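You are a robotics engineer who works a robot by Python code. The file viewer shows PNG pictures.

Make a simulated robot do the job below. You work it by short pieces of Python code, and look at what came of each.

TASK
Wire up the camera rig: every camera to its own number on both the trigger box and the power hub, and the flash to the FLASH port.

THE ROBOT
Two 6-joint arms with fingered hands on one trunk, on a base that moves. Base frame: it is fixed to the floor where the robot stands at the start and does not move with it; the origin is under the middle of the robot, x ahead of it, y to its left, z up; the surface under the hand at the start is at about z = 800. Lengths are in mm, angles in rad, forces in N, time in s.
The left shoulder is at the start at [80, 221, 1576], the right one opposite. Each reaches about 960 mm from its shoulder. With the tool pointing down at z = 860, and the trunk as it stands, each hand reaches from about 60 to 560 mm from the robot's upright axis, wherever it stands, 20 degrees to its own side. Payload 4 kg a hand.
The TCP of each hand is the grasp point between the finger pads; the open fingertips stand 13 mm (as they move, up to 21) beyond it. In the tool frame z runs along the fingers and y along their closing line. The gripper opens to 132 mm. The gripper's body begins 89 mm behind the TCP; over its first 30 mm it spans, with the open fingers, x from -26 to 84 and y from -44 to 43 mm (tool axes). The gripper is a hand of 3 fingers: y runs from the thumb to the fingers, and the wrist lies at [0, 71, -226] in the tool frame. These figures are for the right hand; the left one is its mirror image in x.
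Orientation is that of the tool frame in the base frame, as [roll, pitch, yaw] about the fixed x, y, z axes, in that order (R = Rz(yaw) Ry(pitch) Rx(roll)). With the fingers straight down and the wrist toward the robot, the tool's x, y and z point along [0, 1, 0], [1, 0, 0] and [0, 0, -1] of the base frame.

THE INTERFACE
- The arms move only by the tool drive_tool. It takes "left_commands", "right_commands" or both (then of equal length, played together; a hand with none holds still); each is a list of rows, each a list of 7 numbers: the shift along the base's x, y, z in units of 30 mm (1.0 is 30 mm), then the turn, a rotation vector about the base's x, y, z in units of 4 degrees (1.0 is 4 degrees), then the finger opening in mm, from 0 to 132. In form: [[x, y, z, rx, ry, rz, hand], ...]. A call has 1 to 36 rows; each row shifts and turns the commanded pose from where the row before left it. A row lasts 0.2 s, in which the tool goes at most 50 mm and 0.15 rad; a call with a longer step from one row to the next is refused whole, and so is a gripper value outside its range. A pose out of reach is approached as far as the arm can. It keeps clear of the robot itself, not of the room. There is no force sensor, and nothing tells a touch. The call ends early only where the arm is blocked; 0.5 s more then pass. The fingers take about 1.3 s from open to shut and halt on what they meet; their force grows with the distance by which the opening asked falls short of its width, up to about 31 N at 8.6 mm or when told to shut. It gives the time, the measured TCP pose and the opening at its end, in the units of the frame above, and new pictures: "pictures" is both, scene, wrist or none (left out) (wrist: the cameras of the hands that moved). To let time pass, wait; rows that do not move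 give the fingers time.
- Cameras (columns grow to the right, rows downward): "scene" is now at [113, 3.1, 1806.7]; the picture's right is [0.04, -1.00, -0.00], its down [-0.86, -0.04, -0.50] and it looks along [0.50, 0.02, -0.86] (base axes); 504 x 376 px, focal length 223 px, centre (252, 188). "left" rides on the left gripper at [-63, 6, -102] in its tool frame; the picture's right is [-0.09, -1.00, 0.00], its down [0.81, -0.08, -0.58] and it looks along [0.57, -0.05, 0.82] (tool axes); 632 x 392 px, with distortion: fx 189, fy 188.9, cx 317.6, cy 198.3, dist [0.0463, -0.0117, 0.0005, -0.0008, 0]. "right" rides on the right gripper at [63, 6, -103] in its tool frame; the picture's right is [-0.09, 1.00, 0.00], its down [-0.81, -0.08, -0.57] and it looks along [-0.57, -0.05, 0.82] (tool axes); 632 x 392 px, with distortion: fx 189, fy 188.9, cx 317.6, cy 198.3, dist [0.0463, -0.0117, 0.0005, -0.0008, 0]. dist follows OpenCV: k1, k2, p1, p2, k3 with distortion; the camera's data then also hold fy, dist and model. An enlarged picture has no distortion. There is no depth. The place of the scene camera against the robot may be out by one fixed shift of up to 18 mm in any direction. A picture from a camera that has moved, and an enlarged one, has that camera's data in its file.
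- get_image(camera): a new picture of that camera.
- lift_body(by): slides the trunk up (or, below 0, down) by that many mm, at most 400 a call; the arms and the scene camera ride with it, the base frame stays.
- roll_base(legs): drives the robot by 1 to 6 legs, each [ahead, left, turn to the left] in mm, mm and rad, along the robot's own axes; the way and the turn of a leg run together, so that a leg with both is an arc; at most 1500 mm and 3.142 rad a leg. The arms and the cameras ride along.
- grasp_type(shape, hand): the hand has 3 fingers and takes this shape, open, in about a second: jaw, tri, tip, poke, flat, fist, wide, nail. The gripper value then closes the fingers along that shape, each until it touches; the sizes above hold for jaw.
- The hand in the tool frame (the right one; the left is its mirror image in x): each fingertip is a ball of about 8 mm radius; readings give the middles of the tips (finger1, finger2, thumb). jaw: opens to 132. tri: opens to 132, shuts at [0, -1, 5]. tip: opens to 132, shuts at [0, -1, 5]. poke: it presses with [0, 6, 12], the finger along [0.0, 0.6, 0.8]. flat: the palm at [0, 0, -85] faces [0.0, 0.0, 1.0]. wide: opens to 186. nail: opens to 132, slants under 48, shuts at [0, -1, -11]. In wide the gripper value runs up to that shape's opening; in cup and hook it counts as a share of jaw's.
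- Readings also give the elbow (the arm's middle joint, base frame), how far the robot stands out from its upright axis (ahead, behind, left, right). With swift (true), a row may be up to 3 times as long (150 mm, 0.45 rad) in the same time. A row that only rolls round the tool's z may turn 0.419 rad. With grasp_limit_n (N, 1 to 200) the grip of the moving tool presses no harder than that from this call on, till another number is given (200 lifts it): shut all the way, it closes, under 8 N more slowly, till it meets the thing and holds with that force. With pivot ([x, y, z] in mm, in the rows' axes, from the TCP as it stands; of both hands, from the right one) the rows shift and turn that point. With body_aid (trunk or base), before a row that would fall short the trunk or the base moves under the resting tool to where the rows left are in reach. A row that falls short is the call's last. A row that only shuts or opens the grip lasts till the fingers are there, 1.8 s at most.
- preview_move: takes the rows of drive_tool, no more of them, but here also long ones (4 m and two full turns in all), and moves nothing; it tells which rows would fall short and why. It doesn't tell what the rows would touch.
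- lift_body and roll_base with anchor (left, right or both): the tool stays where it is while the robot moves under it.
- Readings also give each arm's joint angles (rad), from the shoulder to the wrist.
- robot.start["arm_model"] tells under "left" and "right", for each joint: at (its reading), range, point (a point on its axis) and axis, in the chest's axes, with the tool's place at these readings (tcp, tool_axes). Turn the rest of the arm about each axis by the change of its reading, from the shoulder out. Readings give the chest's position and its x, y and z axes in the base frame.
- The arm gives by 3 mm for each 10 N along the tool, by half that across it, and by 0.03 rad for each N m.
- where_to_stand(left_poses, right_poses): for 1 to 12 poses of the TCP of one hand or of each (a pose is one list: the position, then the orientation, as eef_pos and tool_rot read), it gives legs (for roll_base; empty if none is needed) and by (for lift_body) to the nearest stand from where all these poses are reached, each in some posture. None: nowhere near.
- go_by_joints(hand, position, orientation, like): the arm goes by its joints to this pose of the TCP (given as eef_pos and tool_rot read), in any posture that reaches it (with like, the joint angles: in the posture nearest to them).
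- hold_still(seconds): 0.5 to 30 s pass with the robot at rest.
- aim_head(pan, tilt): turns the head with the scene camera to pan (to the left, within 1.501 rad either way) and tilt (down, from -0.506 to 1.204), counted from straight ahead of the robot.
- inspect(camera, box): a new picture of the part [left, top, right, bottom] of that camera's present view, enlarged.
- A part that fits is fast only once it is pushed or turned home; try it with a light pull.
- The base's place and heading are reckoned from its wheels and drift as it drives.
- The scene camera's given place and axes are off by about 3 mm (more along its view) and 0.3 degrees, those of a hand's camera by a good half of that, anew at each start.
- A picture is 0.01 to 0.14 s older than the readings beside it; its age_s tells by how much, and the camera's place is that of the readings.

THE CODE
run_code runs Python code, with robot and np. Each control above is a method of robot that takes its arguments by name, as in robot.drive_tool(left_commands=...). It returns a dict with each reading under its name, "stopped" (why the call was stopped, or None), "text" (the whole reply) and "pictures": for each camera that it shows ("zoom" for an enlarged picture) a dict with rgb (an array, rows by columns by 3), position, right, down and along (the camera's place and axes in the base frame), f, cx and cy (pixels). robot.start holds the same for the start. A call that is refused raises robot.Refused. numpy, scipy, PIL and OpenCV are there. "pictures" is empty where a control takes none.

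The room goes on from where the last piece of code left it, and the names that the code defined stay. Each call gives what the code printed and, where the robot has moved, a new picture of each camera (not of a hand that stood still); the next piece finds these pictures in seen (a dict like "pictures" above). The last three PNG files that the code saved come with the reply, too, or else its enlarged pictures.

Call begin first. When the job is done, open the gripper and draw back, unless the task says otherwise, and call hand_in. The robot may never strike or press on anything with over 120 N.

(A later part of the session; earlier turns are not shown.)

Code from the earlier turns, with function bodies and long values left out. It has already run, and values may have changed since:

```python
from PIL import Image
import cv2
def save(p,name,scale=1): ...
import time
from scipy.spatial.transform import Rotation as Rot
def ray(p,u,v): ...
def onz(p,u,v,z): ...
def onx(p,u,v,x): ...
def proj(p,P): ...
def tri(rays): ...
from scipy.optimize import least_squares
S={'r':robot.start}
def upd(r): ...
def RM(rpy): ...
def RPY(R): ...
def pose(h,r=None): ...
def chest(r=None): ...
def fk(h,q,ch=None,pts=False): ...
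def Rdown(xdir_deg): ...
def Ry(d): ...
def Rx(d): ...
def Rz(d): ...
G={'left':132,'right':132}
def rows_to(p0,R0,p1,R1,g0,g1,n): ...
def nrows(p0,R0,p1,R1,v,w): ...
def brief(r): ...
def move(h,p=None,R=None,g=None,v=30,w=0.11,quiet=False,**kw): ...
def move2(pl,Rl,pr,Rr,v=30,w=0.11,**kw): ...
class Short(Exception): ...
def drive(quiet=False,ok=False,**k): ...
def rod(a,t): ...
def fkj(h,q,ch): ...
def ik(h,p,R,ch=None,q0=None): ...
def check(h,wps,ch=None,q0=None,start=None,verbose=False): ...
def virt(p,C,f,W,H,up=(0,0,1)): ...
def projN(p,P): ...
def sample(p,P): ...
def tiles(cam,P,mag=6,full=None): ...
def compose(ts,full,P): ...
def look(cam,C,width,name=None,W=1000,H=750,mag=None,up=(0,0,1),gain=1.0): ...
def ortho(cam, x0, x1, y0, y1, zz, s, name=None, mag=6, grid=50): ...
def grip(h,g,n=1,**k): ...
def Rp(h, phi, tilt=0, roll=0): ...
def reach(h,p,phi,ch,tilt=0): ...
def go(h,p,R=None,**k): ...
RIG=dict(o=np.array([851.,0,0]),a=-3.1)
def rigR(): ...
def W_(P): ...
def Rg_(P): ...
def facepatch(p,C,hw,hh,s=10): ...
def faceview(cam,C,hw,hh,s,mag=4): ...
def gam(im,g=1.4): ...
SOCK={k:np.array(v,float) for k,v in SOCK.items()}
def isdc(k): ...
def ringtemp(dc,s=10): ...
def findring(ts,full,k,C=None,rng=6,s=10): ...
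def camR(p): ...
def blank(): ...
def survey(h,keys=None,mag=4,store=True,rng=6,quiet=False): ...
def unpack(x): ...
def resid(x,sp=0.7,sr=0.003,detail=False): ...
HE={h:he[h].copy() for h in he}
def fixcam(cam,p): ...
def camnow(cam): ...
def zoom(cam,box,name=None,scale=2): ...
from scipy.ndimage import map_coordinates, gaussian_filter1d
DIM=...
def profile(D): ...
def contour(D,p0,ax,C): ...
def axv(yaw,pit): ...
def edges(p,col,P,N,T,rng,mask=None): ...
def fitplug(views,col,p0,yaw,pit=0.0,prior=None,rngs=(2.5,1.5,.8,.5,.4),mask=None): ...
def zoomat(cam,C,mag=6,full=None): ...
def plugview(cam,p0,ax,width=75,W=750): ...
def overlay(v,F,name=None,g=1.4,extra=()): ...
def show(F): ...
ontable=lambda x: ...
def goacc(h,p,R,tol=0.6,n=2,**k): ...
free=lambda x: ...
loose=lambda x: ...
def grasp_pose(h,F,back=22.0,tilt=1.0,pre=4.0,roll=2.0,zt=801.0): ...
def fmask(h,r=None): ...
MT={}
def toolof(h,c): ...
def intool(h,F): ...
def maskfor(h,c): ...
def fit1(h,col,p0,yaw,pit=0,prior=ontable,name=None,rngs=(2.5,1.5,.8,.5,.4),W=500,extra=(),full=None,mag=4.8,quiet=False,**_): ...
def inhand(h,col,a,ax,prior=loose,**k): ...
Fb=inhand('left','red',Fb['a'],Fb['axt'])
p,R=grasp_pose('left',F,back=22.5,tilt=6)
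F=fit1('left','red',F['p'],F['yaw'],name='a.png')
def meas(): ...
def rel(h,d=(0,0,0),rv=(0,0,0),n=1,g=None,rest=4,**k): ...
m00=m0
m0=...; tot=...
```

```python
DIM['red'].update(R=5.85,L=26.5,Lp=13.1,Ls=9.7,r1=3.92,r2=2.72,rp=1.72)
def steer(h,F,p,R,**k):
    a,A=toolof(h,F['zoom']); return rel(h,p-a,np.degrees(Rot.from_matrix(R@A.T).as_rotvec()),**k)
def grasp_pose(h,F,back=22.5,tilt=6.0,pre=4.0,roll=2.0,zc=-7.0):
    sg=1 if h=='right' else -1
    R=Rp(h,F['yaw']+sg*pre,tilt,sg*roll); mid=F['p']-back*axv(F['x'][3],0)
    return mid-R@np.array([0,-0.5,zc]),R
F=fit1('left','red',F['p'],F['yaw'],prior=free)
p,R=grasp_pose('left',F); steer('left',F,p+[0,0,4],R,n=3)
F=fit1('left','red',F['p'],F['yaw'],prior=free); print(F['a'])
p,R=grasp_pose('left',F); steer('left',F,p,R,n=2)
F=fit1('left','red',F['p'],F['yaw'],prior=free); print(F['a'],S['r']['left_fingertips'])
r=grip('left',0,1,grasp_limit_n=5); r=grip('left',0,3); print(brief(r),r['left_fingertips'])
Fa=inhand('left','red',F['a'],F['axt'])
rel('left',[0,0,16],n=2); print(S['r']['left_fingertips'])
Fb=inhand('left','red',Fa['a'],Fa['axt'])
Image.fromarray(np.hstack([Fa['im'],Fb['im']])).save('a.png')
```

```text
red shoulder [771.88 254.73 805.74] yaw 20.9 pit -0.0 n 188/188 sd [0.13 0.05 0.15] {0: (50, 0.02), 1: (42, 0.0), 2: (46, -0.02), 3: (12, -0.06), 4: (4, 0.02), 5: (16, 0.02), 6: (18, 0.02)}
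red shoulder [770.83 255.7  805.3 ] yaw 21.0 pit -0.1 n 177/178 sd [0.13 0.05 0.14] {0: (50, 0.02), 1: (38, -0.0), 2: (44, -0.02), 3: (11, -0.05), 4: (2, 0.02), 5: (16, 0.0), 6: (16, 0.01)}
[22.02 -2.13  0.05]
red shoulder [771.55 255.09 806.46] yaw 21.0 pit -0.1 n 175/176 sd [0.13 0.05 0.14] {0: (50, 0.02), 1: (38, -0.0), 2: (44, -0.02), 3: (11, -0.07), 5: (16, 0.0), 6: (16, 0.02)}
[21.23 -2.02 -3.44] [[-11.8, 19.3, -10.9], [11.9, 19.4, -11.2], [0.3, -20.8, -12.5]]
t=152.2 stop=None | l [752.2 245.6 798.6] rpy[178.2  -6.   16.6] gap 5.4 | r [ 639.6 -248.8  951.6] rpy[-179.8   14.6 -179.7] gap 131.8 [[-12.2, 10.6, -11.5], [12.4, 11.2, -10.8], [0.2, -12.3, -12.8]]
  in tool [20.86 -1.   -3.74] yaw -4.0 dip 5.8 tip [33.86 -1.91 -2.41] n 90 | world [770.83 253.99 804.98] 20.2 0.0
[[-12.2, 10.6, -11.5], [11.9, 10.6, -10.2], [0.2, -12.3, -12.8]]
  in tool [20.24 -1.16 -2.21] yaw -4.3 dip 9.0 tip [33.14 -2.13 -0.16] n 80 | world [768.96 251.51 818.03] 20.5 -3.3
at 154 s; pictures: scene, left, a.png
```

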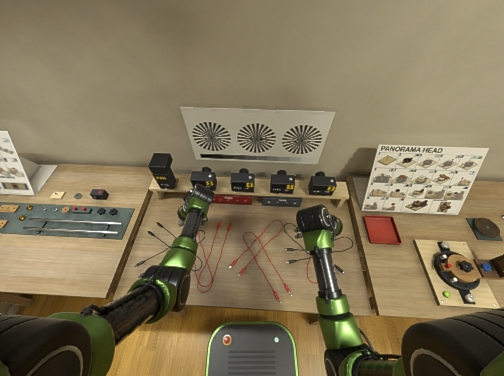

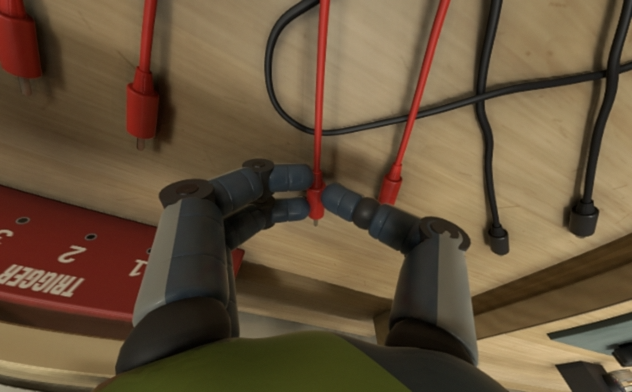

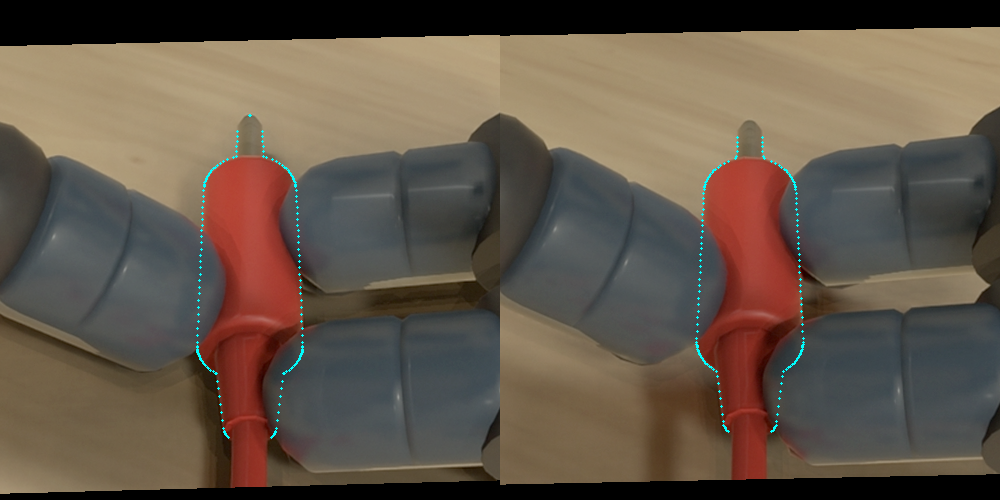

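```python
rel('left',[0,0,-6],n=2)
ims=[]
Fb=inhand('left','red',Fb['a'],Fb['axt'])
for f in (8,12,16):
    r=grip('left',0,6,grasp_limit_n=f); print(f,r['left_finger_gap'],r['left_fingertips'])
    Fb=inhand('left','red',Fb['a'],Fb['axt']); ims.append(Fb['im'])
    if Fb['n']<40: break
Image.fromarray(np.hstack(ims)).save('a.png')
```

```text
in tool [20.07 -1.15 -2.37] yaw -4.2 dip 9.2 tip [32.97 -2.12 -0.27] n 79 | world [770.   251.57 810.7 ] 20.5 -3.5
8 5.1 [[-12.2, 10.6, -11.5], [11.9, 10.6, -10.2], [-0.2, -10.7, -13.1]]
  in tool [20.23 -0.81 -2.83] yaw -3.2 dip 7.9 tip [33.18 -1.54 -1.02] n 78 | world [770.19 251.29 811.18] 19.5 -2.2
12 4.5 [[-11.9, 8.7, -10.9], [12.7, 10.2, -9.8], [0.7, -10.3, -13.1]]
  in tool [20.62 -0.69 -3.19] yaw -3.2 dip 5.9 tip [33.63 -1.42 -1.86] n 82 | world [770.55 251.28 811.58] 19.6 -0.1
16 3.9 [[-11.9, 8.7, -10.9], [11.3, 11.5, -10.0], [0.7, -10.3, -13.1]]
  in tool [20.63 -0.49 -3.2 ] yaw -3.1 dip 5.5 tip [33.65 -1.2  -1.95] n 86 | world [770.62 250.99 811.59] 19.5 0.3
at 159 s; pictures: scene, left, a.png
```

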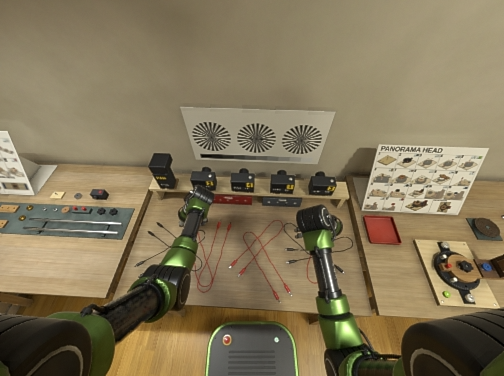

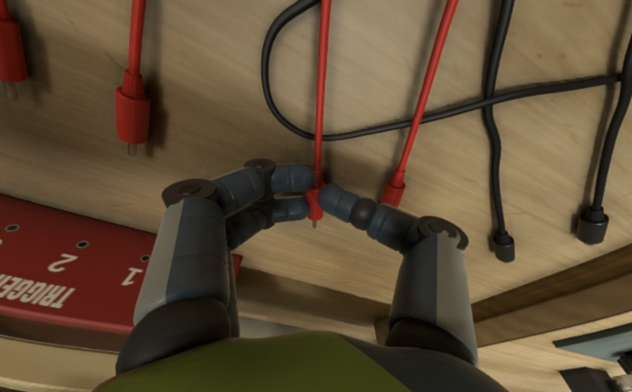

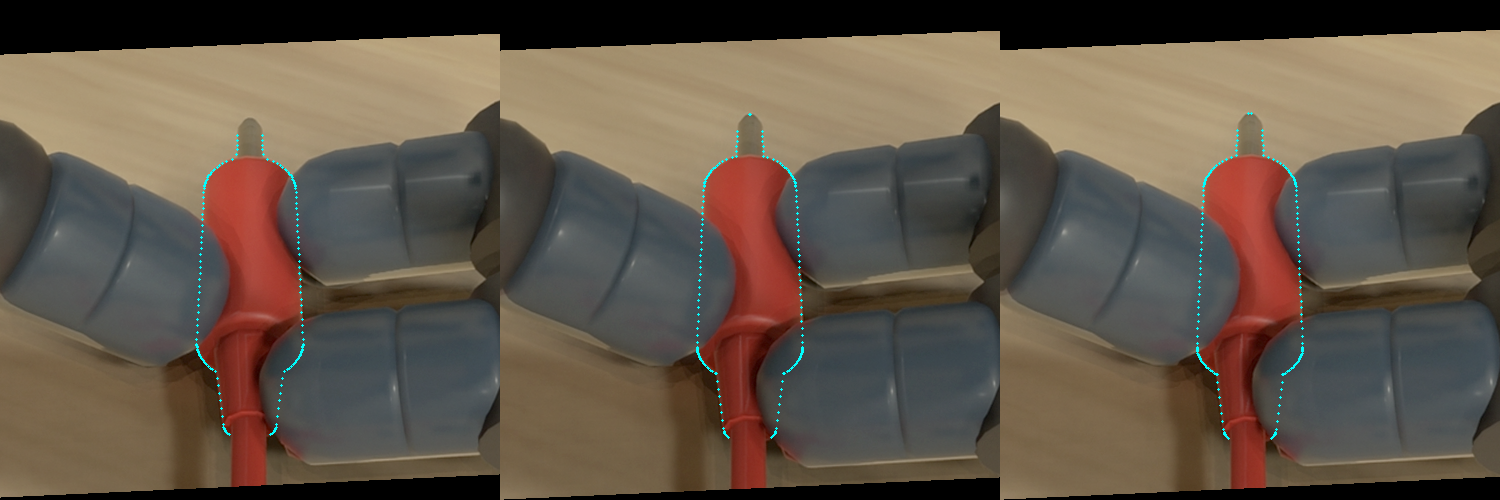

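```python
HOLD={}
def setheld(h,F): HOLD[h]=dict(col=F['col'],a=F['a'].copy(),axt=F['axt'].copy())
def plugpose(h,tip,yaw,pit=0.0,roll=0.0):
    """tool pose that puts the held pin's tip at tip; roll>0 raises the two-finger side"""
    H=HOLD[h]; ax=H['axt']; up=np.array([0,0,-1.]); up=up-ax*(up@ax); up/=np.linalg.norm(up); A=np.c_[ax,np.cross(up,ax),up]
    B=Rz(yaw)@Ry(-pit)@Rx(roll*(1 if h=='right' else -1)); R=B@A.T
    return np.array(tip,float)-R@(H['a']+ax*DIM[H['col']]['Lp']),R
def locate(h,keys,full,ts,rng=4,minsc=0.7):
    fs=[f for f in (findring(ts,full,k,rng=rng) for k in keys) if f and f['sc']>minsc]
    c0=np.array(full['position']);R0=camR(full)
    def res(x,fs):
        R=Rot.from_rotvec(x[3:]).as_matrix()@R0; r=list(x[:3]/0.6)+list(x[3:]/0.0015)
        for f in fs:
            q=R.T@(W_(SOCK[f['k']])-c0-x[:3]); n=np.linalg.norm(q); r+=list((q/n-f['dc'])*n/0.04)
        return np.array(r)
    while True:
        s=least_squares(res,np.zeros(6),args=(fs,),method='lm'); e=np.linalg.norm(s.fun[6:].reshape(-1,3),axis=1)*0.04 if fs else np.zeros(1)
        if e.max()<0.15 or len(fs)<=1: break
        fs.pop(int(np.argmin([f['sc'] for f in fs])))
    return c0+s.x[:3],Rot.from_rotvec(s.x[3:]).as_matrix()@R0,fs,s.x
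def recam(p,c,R):
    p=dict(p); p['position']=c; p['right'],p['down'],p['along']=R.T; return p
def status(h,k,refit=True,name='a.png',others=True,quiet=False):
    H=HOLD[h]; col=H['col']; full=camnow(h); p,R=toolof(h,full); v=R@H['axt']; sh=p+R@H['a']
    zp=zoomat(h,sh-8*v,4.2,full); ts=[zp]; ks=[k]
    cand=[j for j in SOCK if j!=k and j not in FILLED and abs(SOCK[j][2]-SOCK[k][2])<5 and abs(SOCK[j][1]-SOCK[k][1])<(135 if others else 0)]
    def inside(t,j):
        u,w=projN(t,facepatch(None,W_(SOCK[j]),7,7,0.5)); return u.min()>0 and w.min()>0 and u.max()<632 and w.max()<388
    for j in [k]+sorted(cand,key=lambda j:abs(SOCK[j][1]-SOCK[k][1]))[:3]:
        if not any(inside(t,j) for t in ts): ts.append(zoomat(h,W_(SOCK[j]),4.2,full))
        if j!=k: ks.append(j)
    c,Rc,fs,dx=locate(h,ks,full,ts); zp=recam(zp,c,Rc); p,R=toolof(h,zp); v=R@H['axt']; sh=p+R@H['a']
    F=dict(col=col,p=sh,ax=v,n=0)
    if refit:
        x0=np.r_[sh,np.arctan2(v[1],v[0]),np.arcsin(v[2])]
        F=fitplug([zp],col,sh,x0[3],x0[4],prior=lambda x:(x-x0)/np.array([1,1,1,.03,.03]),mask=maskfor(h,zp),rngs=(2,1.2,.8,.5,.4))
    F['zoom']=zp; F['a'],F['axt']=intool(h,F); Lp=DIM[col]['Lp']
    F['tip']=Rg_(F['p']+Lp*F['ax'])-SOCK[k]; ar=rigR().T@F['ax']; F['ry']=np.degrees(np.arctan2(ar[1],ar[0])); F['rp']=np.degrees(np.arcsin(ar[2])); F['rings']=[f['k'] for f in fs]
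    if not quiet: print(k,'tip(d,l,z)',F['tip'],'yaw %.1f pit %.1f'%(F['ry'],F['rp']),'n',F['n'],'slip',F['a']-H['a'],'rings',[(f['k'],round(f['sc'],2)) for f in fs],'camcorr',dx[:3])
    C=F['p']-6*F['ax']; W=520; vv=virt(zp,C,W*np.linalg.norm(C-c)/65,W,W,up=F['ax']); F['v']=vv; F['im']=overlay(vv,F,name,extra=[W_(SOCK[k])]); return F
FILLED={}
setheld('left',Fb)
p0,R0=pose('left'); move('left',p0+[0,0,22],v=8,quiet=True)
p,R=plugpose('left',W_(SOCK['TF']+[-35,0,5]),RIG['a'],0,4); go('left',p,R,v=12,w=0.06)
p,R=plugpose('left',W_(SOCK['TF']+[-14,0,0]),RIG['a'],0,4); go('left',p,R,v=8); rel('left')
Fs=status('left','TF')
```

```text
t=165.6 stop=None | l [794.  187.  823.4] rpy[176.5  -5.7  -6.2] gap 3.8 | r [ 639.8 -248.9  951.4] rpy[-179.8   14.6 -179.7] gap 131.8
t=166.9 stop=None | l [818.  185.7 817.4] rpy[176.2  -5.8  -6.5] gap 3.8 | r [ 639.6 -248.9  951.6] rpy[-179.8   14.6 -179.7] gap 131.8
TF tip(d,l,z) [-13.4    0.46   2.01] yaw 0.1 pit 2.0 n 81 slip [-0.31 -0.41 -0.39] rings [('TF', 0.88), ('T1', 0.88)] camcorr [ 0.11 -0.92 -0.42]
at 168 s; pictures: scene, left, a.png
```

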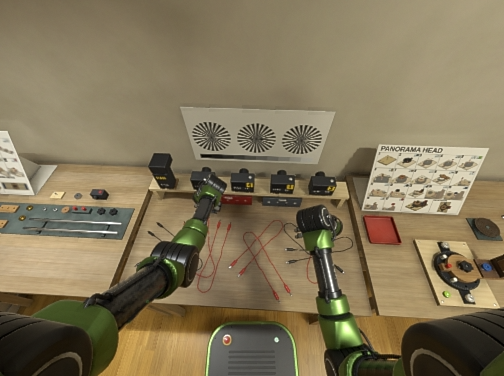

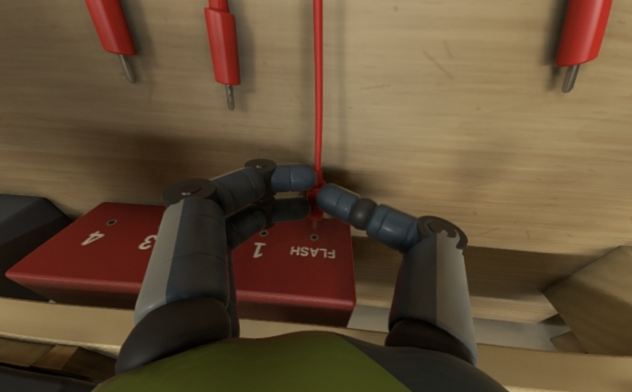

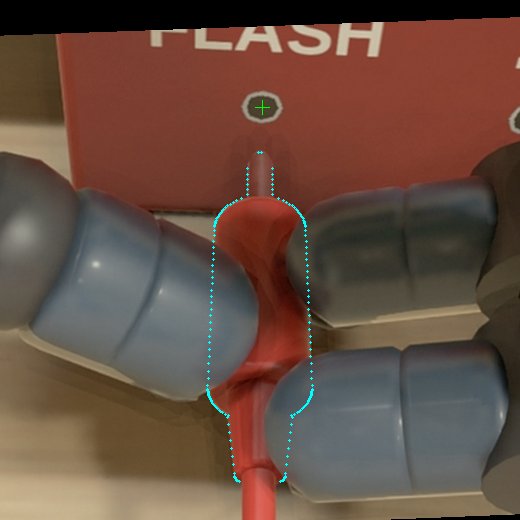

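```python
w=[([700,-170,960],Rp('right',40,35)),([750,-70,900],Rp('right',76,42))]
print(check('right',w,verbose=True))
for p,R in w: go('right',p,R,quiet=True)
rel('right')
full=camnow('right'); print(full['position'])
zs=zoomat('right',W_(SOCK['TF']+[-18,0,0]),6,full); ts=[zs,zoomat('right',W_(SOCK['T3']),6,full),zoomat('right',W_(SOCK['4S']),6,full),zoomat('right',W_(SOCK['2D']),6,full)]
c,Rc,fs,dx=locate('right',['TF','T1','T2','T3','T4','4S','4D','2S','2D'],full,ts,rng=5,minsc=0.6); print([(f['k'],round(f['sc'],2)) for f in fs],dx)
zs=recam(zs,c,Rc); C=W_(SOCK['TF']+[-22,0,0]); v=virt(zs,C,800*np.linalg.norm(C-c)/80,800,600)
im=overlay(v,Fs,extra=[W_(SOCK['TF'])],g=1.8)
v2=look('right',W_(SOCK['TF']+[-30,0,80]),260,W=600,H=600,gain=1.5)
Image.fromarray(np.hstack([im,v2['rgb']])).save('a.png')
```

```text
[ 700. -170.  960.] [-0.08 -0.21  0.    2.02 -0.33 -0.97 -1.9 ] 0.0 0.55
[750. -70. 900.] [-0.06  0.02  0.    1.56  0.48 -0.71 -2.78] 0.0 0.22
{'q': array([-0.06,  0.02,  0.  ,  1.56,  0.48, -0.71, -2.78]), 'marg': np.float64(0.219), 'err': np.float64(0.0), 'minw': np.float64(0.71)}
[ 715.02 -184.36  931.79]
[('TF', 0.67), ('T1', 0.74), ('T2', 0.8), ('T3', 0.87), ('T4', 0.87), ('4S', 0.88), ('4D', 0.85), ('2S', 0.62), ('2D', 0.61)] [-0.01  0.15  0.86 -0.   -0.    0.  ]
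at 173 s; pictures: scene, right, a.png
```

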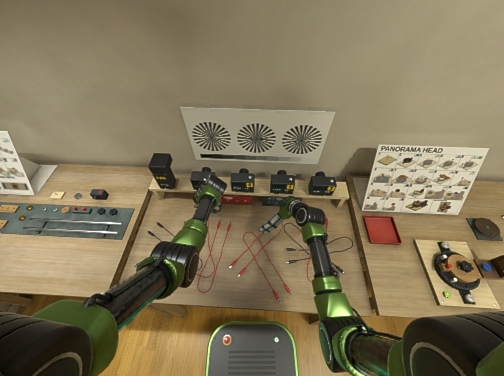

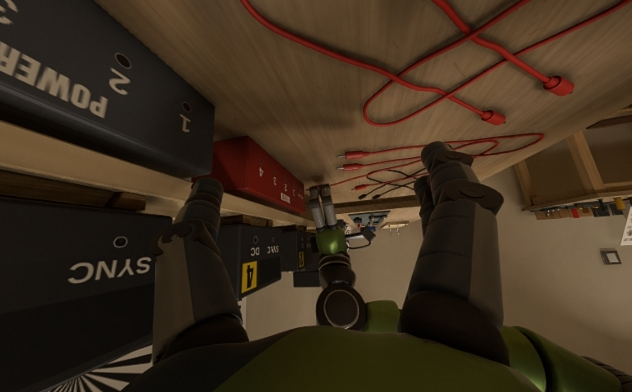

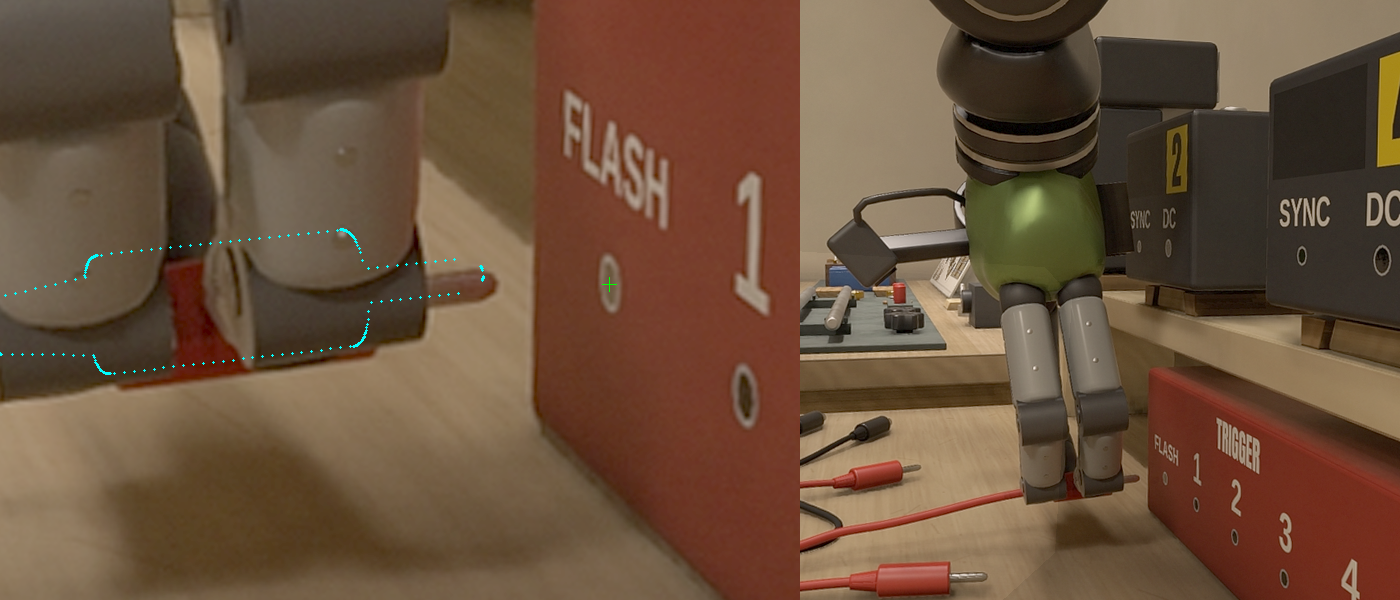

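```python
p,R=pose('right'); v1=look('scene',p+R@[0,0,-110],220,W=600,H=600,gain=1.6,up=(1,0,0))
p,R=pose('left'); v2=look('right',p+R@[-20,0,-120],130,W=600,H=600,gain=2.0)
for zz in range(-160,-79,20):
    for xx in (-60,-40,-20,0):
        u,w=proj(v2,p+R@[xx,0,zz]); cv2.drawMarker(v2['rgb'],(int(u),int(w)),(0,255,255),cv2.MARKER_CROSS,5,1)
Image.fromarray(np.hstack([v1['rgb'],v2['rgb']])).save('a.png')
```

```text
at 173 s; pictures: a.png
```

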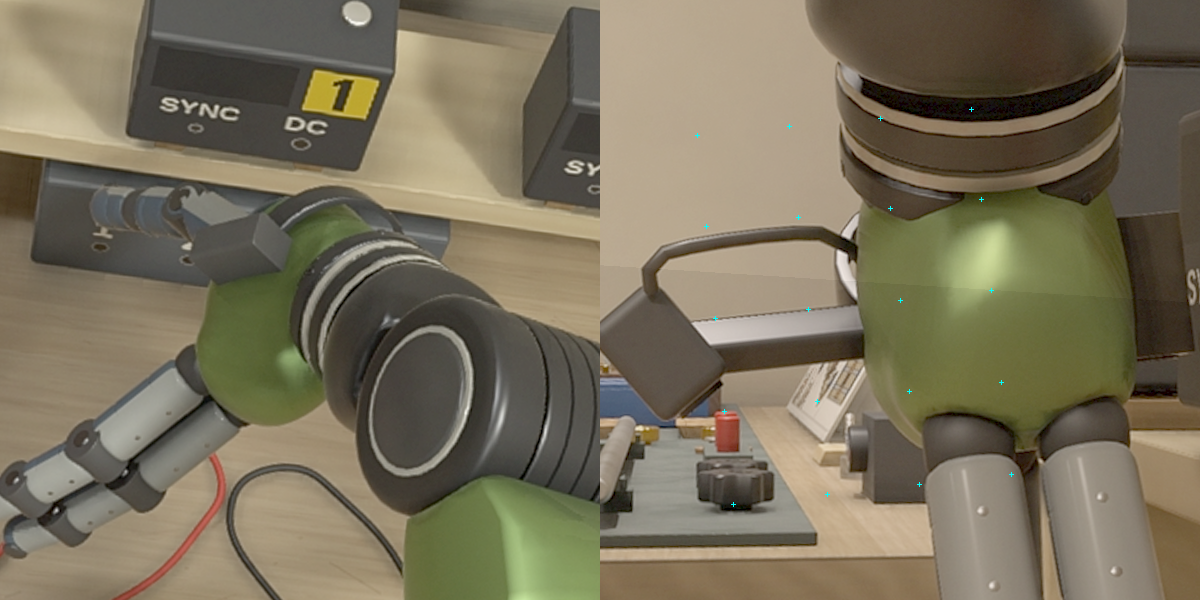

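```python
OTH={'left':'right','right':'left'}
def handmask(h,c):
    p,R=toolof(h,c); tips=np.array(S['r'][h+'_fingertips']); sp=[]
    for i,t in enumerate(tips):
        if i<2: pts=[([0,0,0],8.7),([0,6,0],8.7),([0,12,0],9),([0,17,0],9.5),([0,23,0],11.5),([0,31,-4],11),([0,39,-8],11),([0,47,-12],11),([0,56,-17],13)]
        else: pts=[([0,0,0],8.7),([0,-6,-3],8.7),([0,-12,-6],9),([0,-22,-12],10),([0,-32,-17],11),([0,-42,-22],12)]
        sp+=[(p+R@(t+np.array(d)),r) for d,r in pts]
    def m(P,C):
        d=P-C; d=d/np.linalg.norm(d,axis=1)[:,None]; ok=np.ones(len(P))
        for q,r in sp: ok[np.linalg.norm(np.cross(d,q-C),axis=1)<r]=0
        return ok
    return m
def sideview(h,k,C):
    o=OTH[h]; full=camnow(o); zs=zoomat(o,C,6,full); ts=[zs]
    def inside(t,j):
        u,w=projN(t,facepatch(None,W_(SOCK[j]),9,9,0.5)); return u.min()>0 and w.min()>0 and u.max()<632 and w.max()<388
    ks=[]
    for j in sorted(SOCK,key=lambda j:np.linalg.norm(SOCK[j]-SOCK[k])):
        if j in FILLED: continue
        u,v=proj(full,W_(SOCK[j])); d=W_(SOCK[j])-full['position']
        if not(30<u<600 and 20<v<325 and d@full['along']>0): continue
        if (d@rigR()[:,0])/np.linalg.norm(d)<0.2: continue
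        if not any(inside(t,j) for t in ts):
            if len(ts)>=3: continue
            ts.append(zoomat(o,W_(SOCK[j]),6,full))
        ks.append(j)
    c,Rc,fs,dx=locate(o,ks,full,ts,rng=4,minsc=0.6); return recam(zs,c,Rc),[f['k'] for f in fs],dx
def status2(h,k,name='a.png',quiet=False):
    F1=status(h,k,name=None,quiet=True); zp=F1['zoom']; col=F1['col']; D=DIM[col]
    zs,rk,dx=sideview(h,k,F1['p']); m=handmask(h,zp); c=np.array(zp['position']); cs=np.array(zs['position'])
    H=HOLD[h]; p,R=toolof(h,zp); v=R@H['axt']; xh=np.r_[p+R@H['a'],np.arctan2(v[1],v[0]),np.arcsin(v[2])]
    best=None
    for dd in (-2.5,-1.25,0,1.25,2.5,3.75):
        los=F1['p']-c; los/=np.linalg.norm(los); p0=F1['p']+dd*los
        F=fitplug([zp,zs],col,p0,F1['x'][3],F1['x'][4],prior=lambda x:(x-xh)/np.array([2,2,2,.04,.04]),mask=lambda P,C:m(P,C)*(1.0 if np.allclose(C,cs) else 0.25),rngs=(.9,.7,.5,.4))
        P,N,T=contour(D,F['p'],F['ax'],cs); off,w=edges(zs,col,P,N,T,0.4,m); F['ns']=int(((w>0.05)&(abs(off)<0.22)).sum()); F['score']=(w*(abs(off)<0.22)).sum()
        if best is None or F['score']>best['score']: best=F
    F=best; F['zoom']=zp; F['side']=zs; F['a'],F['axt']=intool(h,F)
    F['tip']=Rg_(F['p']+D['Lp']*F['ax'])-SOCK[k]; ar=rigR().T@F['ax']; F['ry']=np.degrees(np.arctan2(ar[1],ar[0])); F['rp']=np.degrees(np.arcsin(ar[2]))
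    print(k,'tip(d,l,z)',F['tip'],'yaw %.1f pit %.1f'%(F['ry'],F['rp']),'n',F['n'],'side',F['ns'],'| mono',F1['tip'],'%.1f'%F1['rp'],'| slip',F['a']-H['a'],'rings',F1['rings'],len(rk))
    C=F['p']-4*F['ax']; vs=virt(zs,C,640*np.linalg.norm(C-cs)/70,640,520); S0=W_(SOCK[k])
    ex=[S0]+[S0-d*rigR()[:,0] for d in (10,20)]
    F['im']=np.hstack([overlay(F1['v'],F,extra=[S0]),overlay(vs,F,extra=ex,g=1.7)])
    if name: Image.fromarray(F['im']).save(name)
    return F
t=time.time(); Fs=status2('left','TF'); print(time.time()-t)
```

```text
TF tip(d,l,z) [-13.5    0.49   1.92] yaw 0.1 pit 1.4 n 70 side 0 | mono [-13.33   0.49   1.95] 2.0 | slip [-0.5  -0.4  -0.51] rings ['TF', 'T1'] 9
8.787700414657593
at 173 s; pictures: a.png
```

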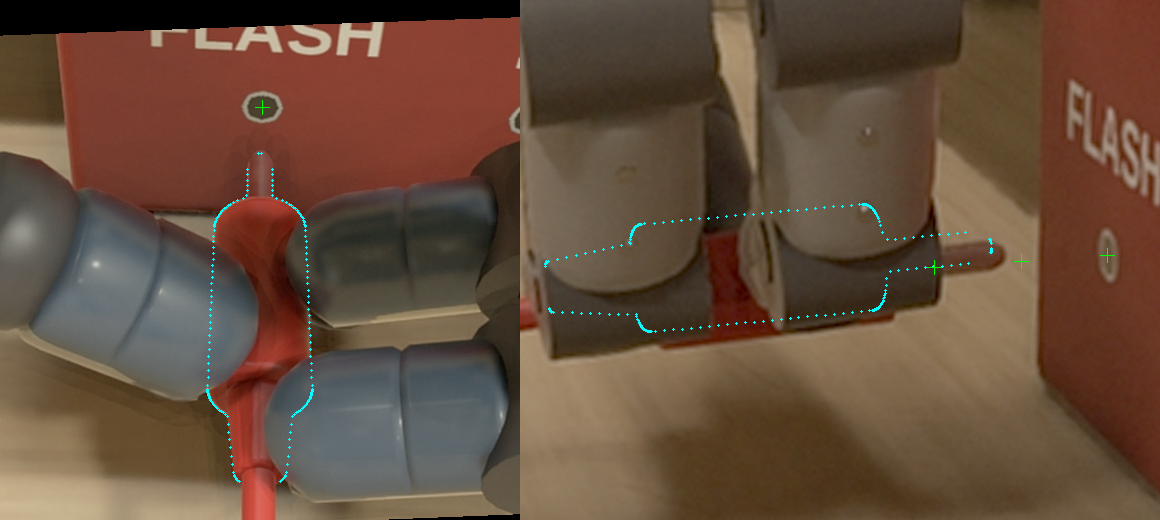

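```python
def edges(p,col,P,N,T,rng,mask=None):
    C=np.array(p['position']); d=P-C; dist=np.linalg.norm(d,axis=1); d=d/dist[:,None]; Tn=np.cross(d,N); res=max(1,dist.mean()/p['f']/0.13)
    t=np.arange(-rng-.4*res,rng+.41*res,0.04); Q=P[:,None,None]+t[None,:,None,None]*N[:,None,None]+np.array([-.3,0,.3])[None,None,:,None]*Tn[:,None,None]
    u,v=projN(p,Q); im=p['rgb'].astype(np.float32); H,W=im.shape[:2]
    pf=np.stack([map_coordinates(im[...,c],[v-.5,u-.5],order=1,mode='nearest').mean(-1) for c in range(3)],-1)
    g=gaussian_filter1d(pf,2.5*res**.7,axis=1,order=1)/0.04*res*np.clip(80/pf.mean(),1,2.5)
    sb=-(g[...,0]-g[...,1]) if col=='red' else g.mean(-1)
    sc=np.where(((T==3)|(T==4))[:,None],np.linalg.norm(g,axis=-1)/1.7,sb)
    sc=sc*(abs(t)<=rng)*np.exp(-.5*(t/(1.2*rng))**2)
    i=np.clip(sc.argmax(1),1,len(t)-2); a=np.arange(len(P)); y0,y1,y2=sc[a,i-1],sc[a,i],sc[a,i+1]
    off=t[i]+0.04*np.clip(.5*(y0-y2)/np.minimum(y0-2*y1+y2,-1e-6),-1,1)
    w=np.clip((y1-12)/40,0,1)*((u.min((1,2))>1)&(u.max((1,2))<W-1)&(v.min((1,2))>1)&(v.max((1,2))<H-1))*(abs(off)<rng-0.05)
    w=w*np.array([1,.6,.5,.5,.3,.6,.4])[T]
    if mask is not None:
        mask.T=T; w=w*mask(P,C)
    return off,w
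def sidemask(h,c):
    p,R=toolof(h,c); tips=np.array(S['r'][h+'_fingertips']); tips[:2,0]=np.sign(tips[:2,0])*12; tips[:2,1:]=tips[:2,1:].mean(0)
    def m(P,C):
        d=C-P; d=d/np.linalg.norm(d,axis=1)[:,None]; Q=(P[:,None]+np.arange(0,80,1.)[None,:,None]*d[:,None]-p)@R; ok=np.ones(len(P))
        for t in tips[:2]:
            q=Q-t
            for a,b,r in (([0,0,0],[0,23,0],8.2),([0,23,0],[0,56,-17],9.8)):
                a=np.array(a,float);e=np.array(b)-a; s_=np.clip((q-a)@e/(e@e),0,1); ok[(np.linalg.norm(q-a-s_[...,None]*e,axis=-1)<r).any(1)]=0
            ok[((abs(q[...,0])<10)&(np.hypot(q[...,1]-23,q[...,2])<10)).any(1)]=0
        return ok
    return m
def jointfit(h,F1,zs):
    zp=F1['zoom']; col=F1['col']; D=DIM[col]; m1=maskfor(h,zp); m2=sidemask(h,zp); c=np.array(zp['position']); cs=np.array(zs['position'])
    H=HOLD[h]; p,R=toolof(h,zp); v=R@H['axt']; xh=np.r_[p+R@H['a'],np.arctan2(v[1],v[0]),np.arcsin(v[2])]
    def mk(P,C):
        if np.allclose(C,cs): return m2(P,C)*np.where((mk.T==3)|(mk.T==4),6,2)
        return m1(P,C)*0.3
    best=None
    for dd in (-2.4,-1.2,0,1.2,2.4,3.6):
        los=F1['p']-c; los/=np.linalg.norm(los); p0=F1['p']+dd*los
        F=fitplug([zp,zs],col,p0,F1['x'][3],F1['x'][4],prior=lambda x:(x-xh)/np.array([2,2,2,.04,.04]),mask=mk,rngs=(.9,.7,.5,.4))
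        P,N,T=contour(D,F['p'],F['ax'],cs); off,w=edges(zs,col,P,N,T,0.45,mk); F['ns']=int(((w>0.05)&(abs(off)<0.25)).sum()); F['score']=(w*(abs(off)<0.25)).sum()
        if best is None or F['score']>best['score']: best=F
    return best
def status2(h,k,name='a.png',quiet=False):
    F1=status(h,k,name=None,quiet=True); zp=F1['zoom']; D=DIM[F1['col']]; H=HOLD[h]
    zs,rk,dx=sideview(h,k,F1['p']); cs=np.array(zs['position']); F=jointfit(h,F1,zs)
    F['zoom']=zp; F['side']=zs; F['a'],F['axt']=intool(h,F); F['mono']=F1
    F['tip']=Rg_(F['p']+D['Lp']*F['ax'])-SOCK[k]; ar=rigR().T@F['ax']; F['ry']=np.degrees(np.arctan2(ar[1],ar[0])); F['rp']=np.degrees(np.arcsin(ar[2]))
    print(k,'tip(d,l,z)',F['tip'],'yaw %.1f pit %.1f'%(F['ry'],F['rp']),'n',F['n'],'side',F['ns'],'| mono',F1['tip'],'%.1f'%F1['rp'],'| slip',F['a']-H['a'],'rings',F1['rings'],len(rk))
    C=F['p']-4*F['ax']; vs=virt(zs,C,640*np.linalg.norm(C-cs)/70,640,520); S0=W_(SOCK[k])
    ex=[S0]+[S0-d*rigR()[:,0] for d in (10,20)]
    F['im']=np.hstack([overlay(F1['v'],F,extra=[S0]),overlay(vs,F,extra=ex,g=1.7)])
    if name: Image.fromarray(F['im']).save(name)
    return F
t=time.time(); Fs=status2('left','TF'); print(time.time()-t)
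```

```text
TF tip(d,l,z) [-11.91   0.47   0.89] yaw 0.0 pit 3.2 n 110 side 28 | mono [-13.32   0.49   1.97] 2.1 | slip [ 0.96 -0.57  1.06] rings ['TF', 'T1'] 9
10.342894792556763
at 173 s; pictures: a.png
```

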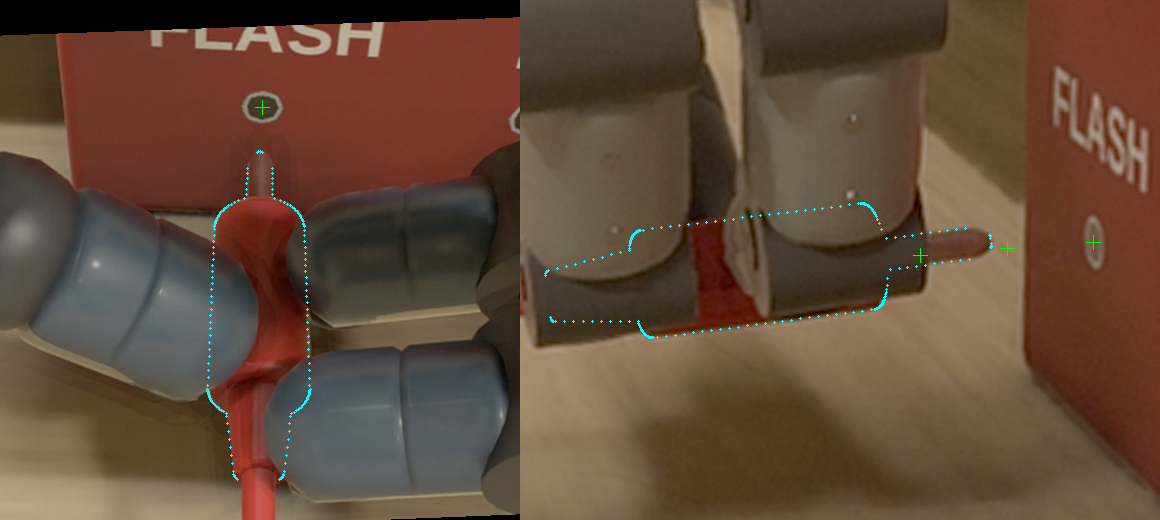

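```python
def nudge(h,F,d,dl=0,dz=0,dyaw=0,dpit=0,n=None,**k):
    """bring the pin's tip to depth d (and offsets dl,dz), turning the plug about its tip by dyaw, dpit (deg)"""
    p,R=toolof(h,F['zoom']); tip=F['p']+DIM[F['col']]['Lp']*F['ax']; sh=rigR()@(np.array([d,dl,dz])-F['tip'])
    dR=rigR()@Rz(dyaw)@Ry(-dpit)@rigR().T; p1=tip+sh+dR@(p-tip)
    return rel(h,p1-p,np.degrees(Rot.from_matrix(dR).as_rotvec()),n=n or max(1,int(np.linalg.norm(p1-p)/3)),**k)
setheld('left',Fs)
nudge('left',Fs,-6,dpit=-1.2); Fs=status2('left','TF'); setheld('left',Fs)
nudge('left',Fs,-2); Fs=status2('left','TF',name='b.png')
```

```text
TF tip(d,l,z) [-5.7  -0.35 -0.14] yaw 0.0 pit 2.2 n 106 side 27 | mono [-6.61 -0.28  0.68] 2.2 | slip [ 0.13  0.01 -0.05] rings ['TF', 'T3'] 7
TF tip(d,l,z) [-1.14 -0.09  0.06] yaw -0.5 pit 0.8 n 62 side 25 | mono [-3.06  0.33  1.65] 2.1 | slip [0.96 0.13 0.55] rings ['TF', 'T3'] 7
at 176 s; pictures: scene, left, a.png, b.png
```

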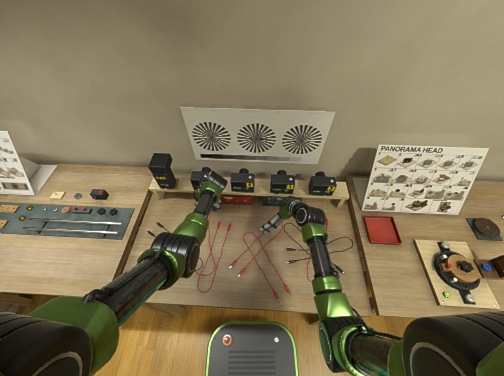

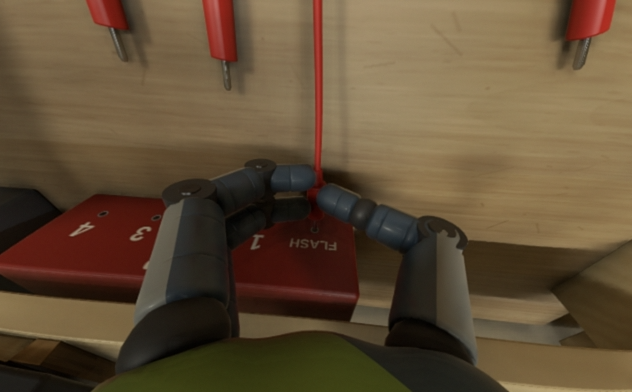

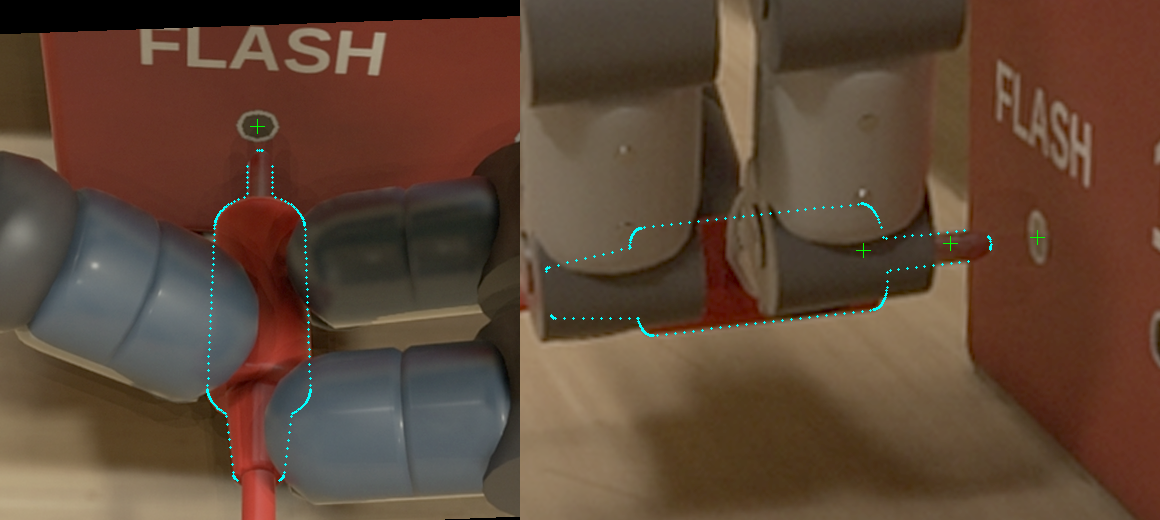

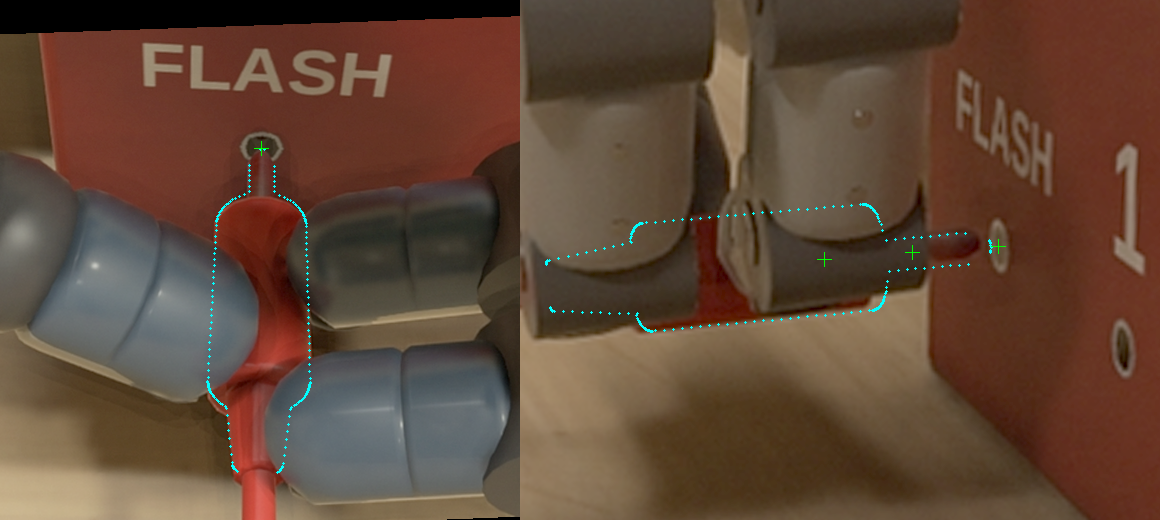

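```python
def look2(h,k,name='a.png',side=True,others=True):
    F=status(h,k,refit=False,name=None,quiet=True,others=others); S0=W_(SOCK[k])
    print(k,'tip',F['tip'],'yaw %.1f pit %.1f'%(F['ry'],F['rp']),F['rings'],'gap',S['r'][h+'_finger_gap'])
    if side:
        zs,rk,dx=sideview(h,k,F['p']); cs=np.array(zs['position']); C=F['p']-4*F['ax']; vs=virt(zs,C,640*np.linalg.norm(C-cs)/70,640,520)
        F['im']=np.hstack([F['im'],overlay(vs,F,extra=[S0],g=1.7)])
    if name: Image.fromarray(F['im']).save(name)
    return F
Fs=look2('left','TF',None,False)
nudge('left',Fs,2.5); Fs=look2('left','TF')
```

```text
TF tip [-2.15  0.25  0.82] yaw -0.0 pit 2.1 ['TF', 'T3'] gap 3.8
TF tip [ 2.26  0.3  -0.17] yaw 0.1 pit 2.1 ['T3'] gap 3.7
at 177 s; pictures: scene, left, a.png
```

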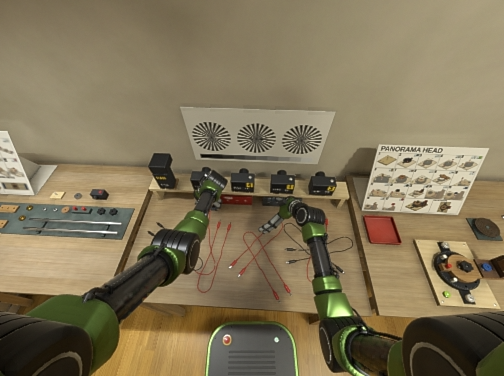

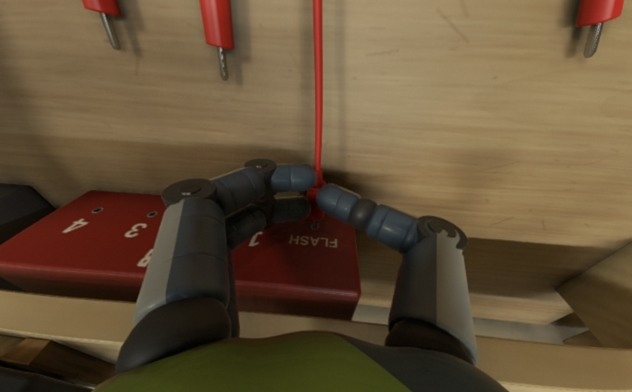

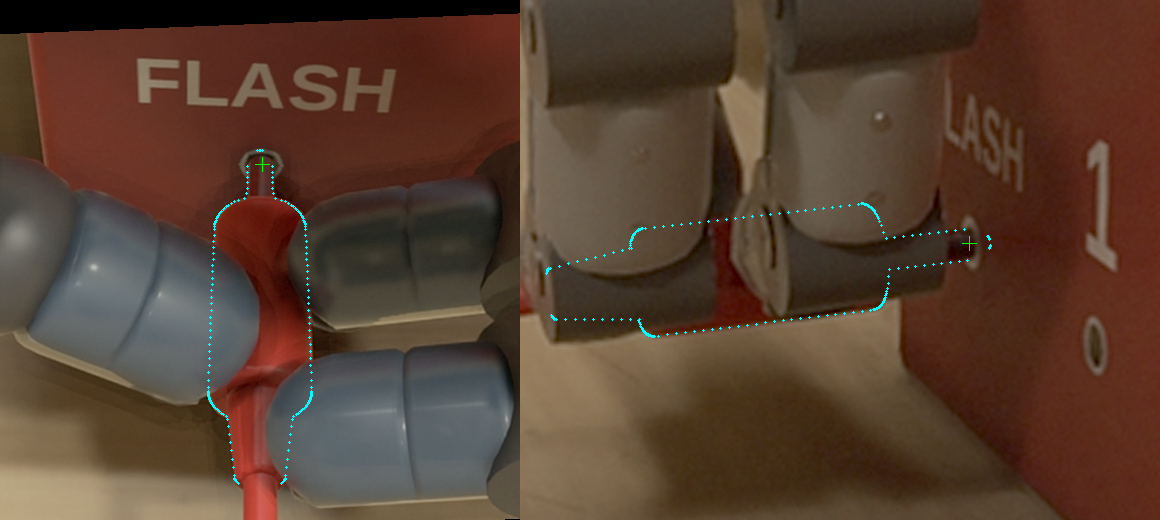

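```python
def fwd(h,d,n=None,**k): return rel(h,d*rigR()[:,0],n=n or max(1,int(abs(d)/1.5)),**k)
fwd('left',4.5); Fs=look2('left','TF')
p,R=pose('left'); v2=look('right',p+R@[20,0,-110],130,'b.png',W=500,H=500,gain=2.0)
```

```text
TF tip [ 5.21 -0.35 -1.6 ] yaw 0.1 pit 2.1 ['T3'] gap 3.7
at 178 s; pictures: scene, a.png, b.png
```

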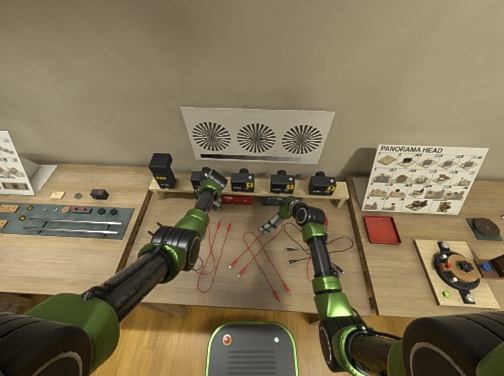

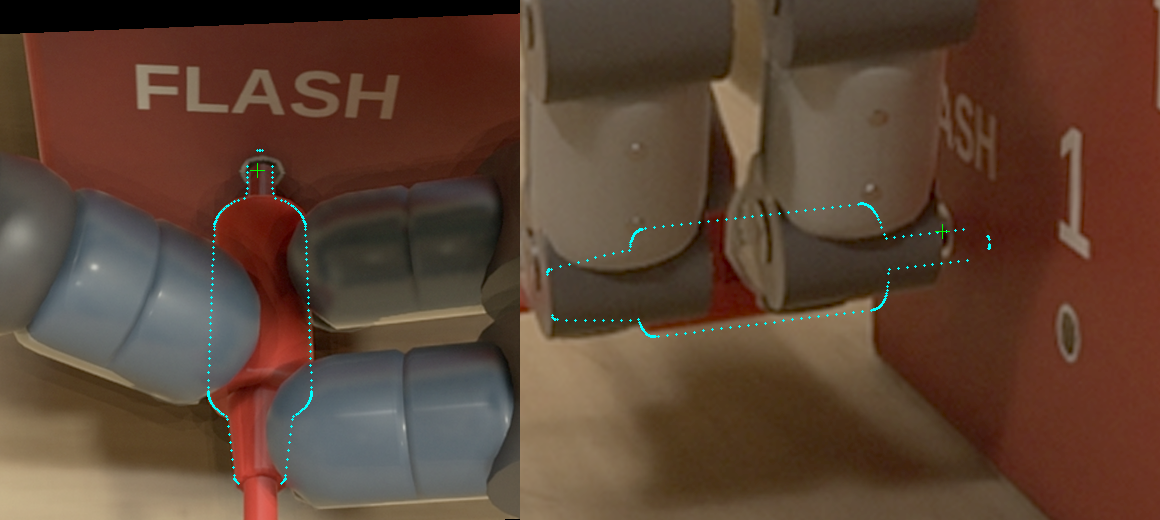

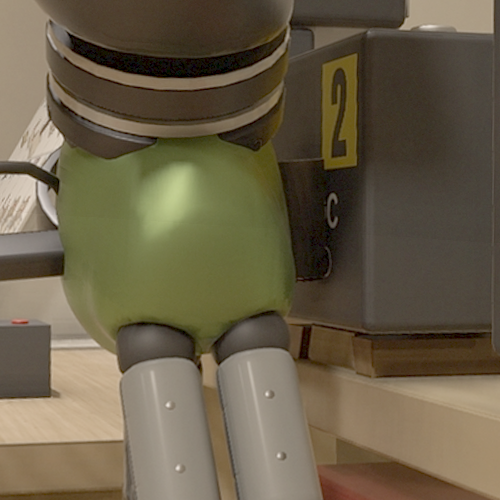

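```python
def status(h,k,refit=True,name='a.png',others=True,quiet=False):
    H=HOLD[h]; col=H['col']; full=camnow(h); p,R=toolof(h,full); v=R@H['axt']; sh=p+R@H['a']
    zp=zoomat(h,sh-8*v,4.2,full); ts=[zp]; ks=[k]
    def vis(j):
        u,w=proj(full,W_(SOCK[j])); 
        if (W_(SOCK[j])-full['position'])@full['along']<20 or not(20<u<612 and 15<w<322): return False
        uu=u if h=='left' else 635-u
        return not(140<uu<232 and w>190) and not(398<uu<470 and w>220)
    cand=[j for j in SOCK if j!=k and j not in FILLED and abs(SOCK[j][1]-SOCK[k][1])<(230 if others else 0) and vis(j)]
    def inside(t,j):
        u,w=projN(t,facepatch(None,W_(SOCK[j]),7,7,0.5)); return u.min()>0 and w.min()>0 and u.max()<632 and w.max()<388
    for j in [k]+sorted(cand,key=lambda j:np.linalg.norm(SOCK[j]-SOCK[k])):
        if not any(inside(t,j) for t in ts):
            if len(ts)>=4: continue
            ts.append(zoomat(h,W_(SOCK[j]),4.2,full))
        if j!=k: ks.append(j)
    c,Rc,fs,dx=locate(h,ks,full,ts); zp=recam(zp,c,Rc); p,R=toolof(h,zp); v=R@H['axt']; sh=p+R@H['a']
    F=dict(col=col,p=sh,ax=v,n=0)
    if refit:
        x0=np.r_[sh,np.arctan2(v[1],v[0]),np.arcsin(v[2])]
        F=fitplug([zp],col,sh,x0[3],x0[4],prior=lambda x:(x-x0)/np.array([1,1,1,.03,.03]),mask=maskfor(h,zp),rngs=(2,1.2,.8,.5,.4))
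    F['zoom']=zp; F['a'],F['axt']=intool(h,F); Lp=DIM[col]['Lp']
    F['tip']=Rg_(F['p']+Lp*F['ax'])-SOCK[k]; ar=rigR().T@F['ax']; F['ry']=np.degrees(np.arctan2(ar[1],ar[0])); F['rp']=np.degrees(np.arcsin(ar[2])); F['rings']=[f['k'] for f in fs]
    if not quiet: print(k,'tip(d,l,z)',F['tip'],'yaw %.1f pit %.1f'%(F['ry'],F['rp']),'n',F['n'],'slip',F['a']-H['a'],'rings',F['rings'],'camcorr',dx[:3])
    C=F['p']-6*F['ax']; W=520; vv=virt(zp,C,W*np.linalg.norm(C-c)/65,W,W,up=F['ax']); F['v']=vv; F['im']=overlay(vv,F,name,extra=[W_(SOCK[k])]); return F
Fs=look2('left','TF',None,False); print(brief(S['r']))
fwd('left',3); Fs=look2('left','TF'); print(brief(S['r']))
v3=look('right',p+R@[20,0,-110],130,W=500,H=500,gain=2.0); Image.fromarray(np.hstack([v2['rgb'],v3['rgb']])).save('b.png')
```

```text
TF tip [ 5.08 -0.41 -1.58] yaw 0.1 pit 2.1 ['T4'] gap 3.7
t=178.1 stop=None | l [834.7 183.4 816.8] rpy[176.   -4.5  -6.5] gap 3.7 | r [750.4 -69.3 898.4] rpy[-179.9   42.1 -103.8] gap 131.8
TF tip [ 8.23 -0.45 -1.72] yaw 0.0 pit 2.0 ['T4'] gap 3.7
t=179.4 stop=None | l [839.5 184.  817.7] rpy[176.   -4.4  -6.5] gap 3.7 | r [750.3 -69.3 898.4] rpy[-179.9   42.1 -103.8] gap 131.8
at 179 s; pictures: scene, a.png, b.png
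```

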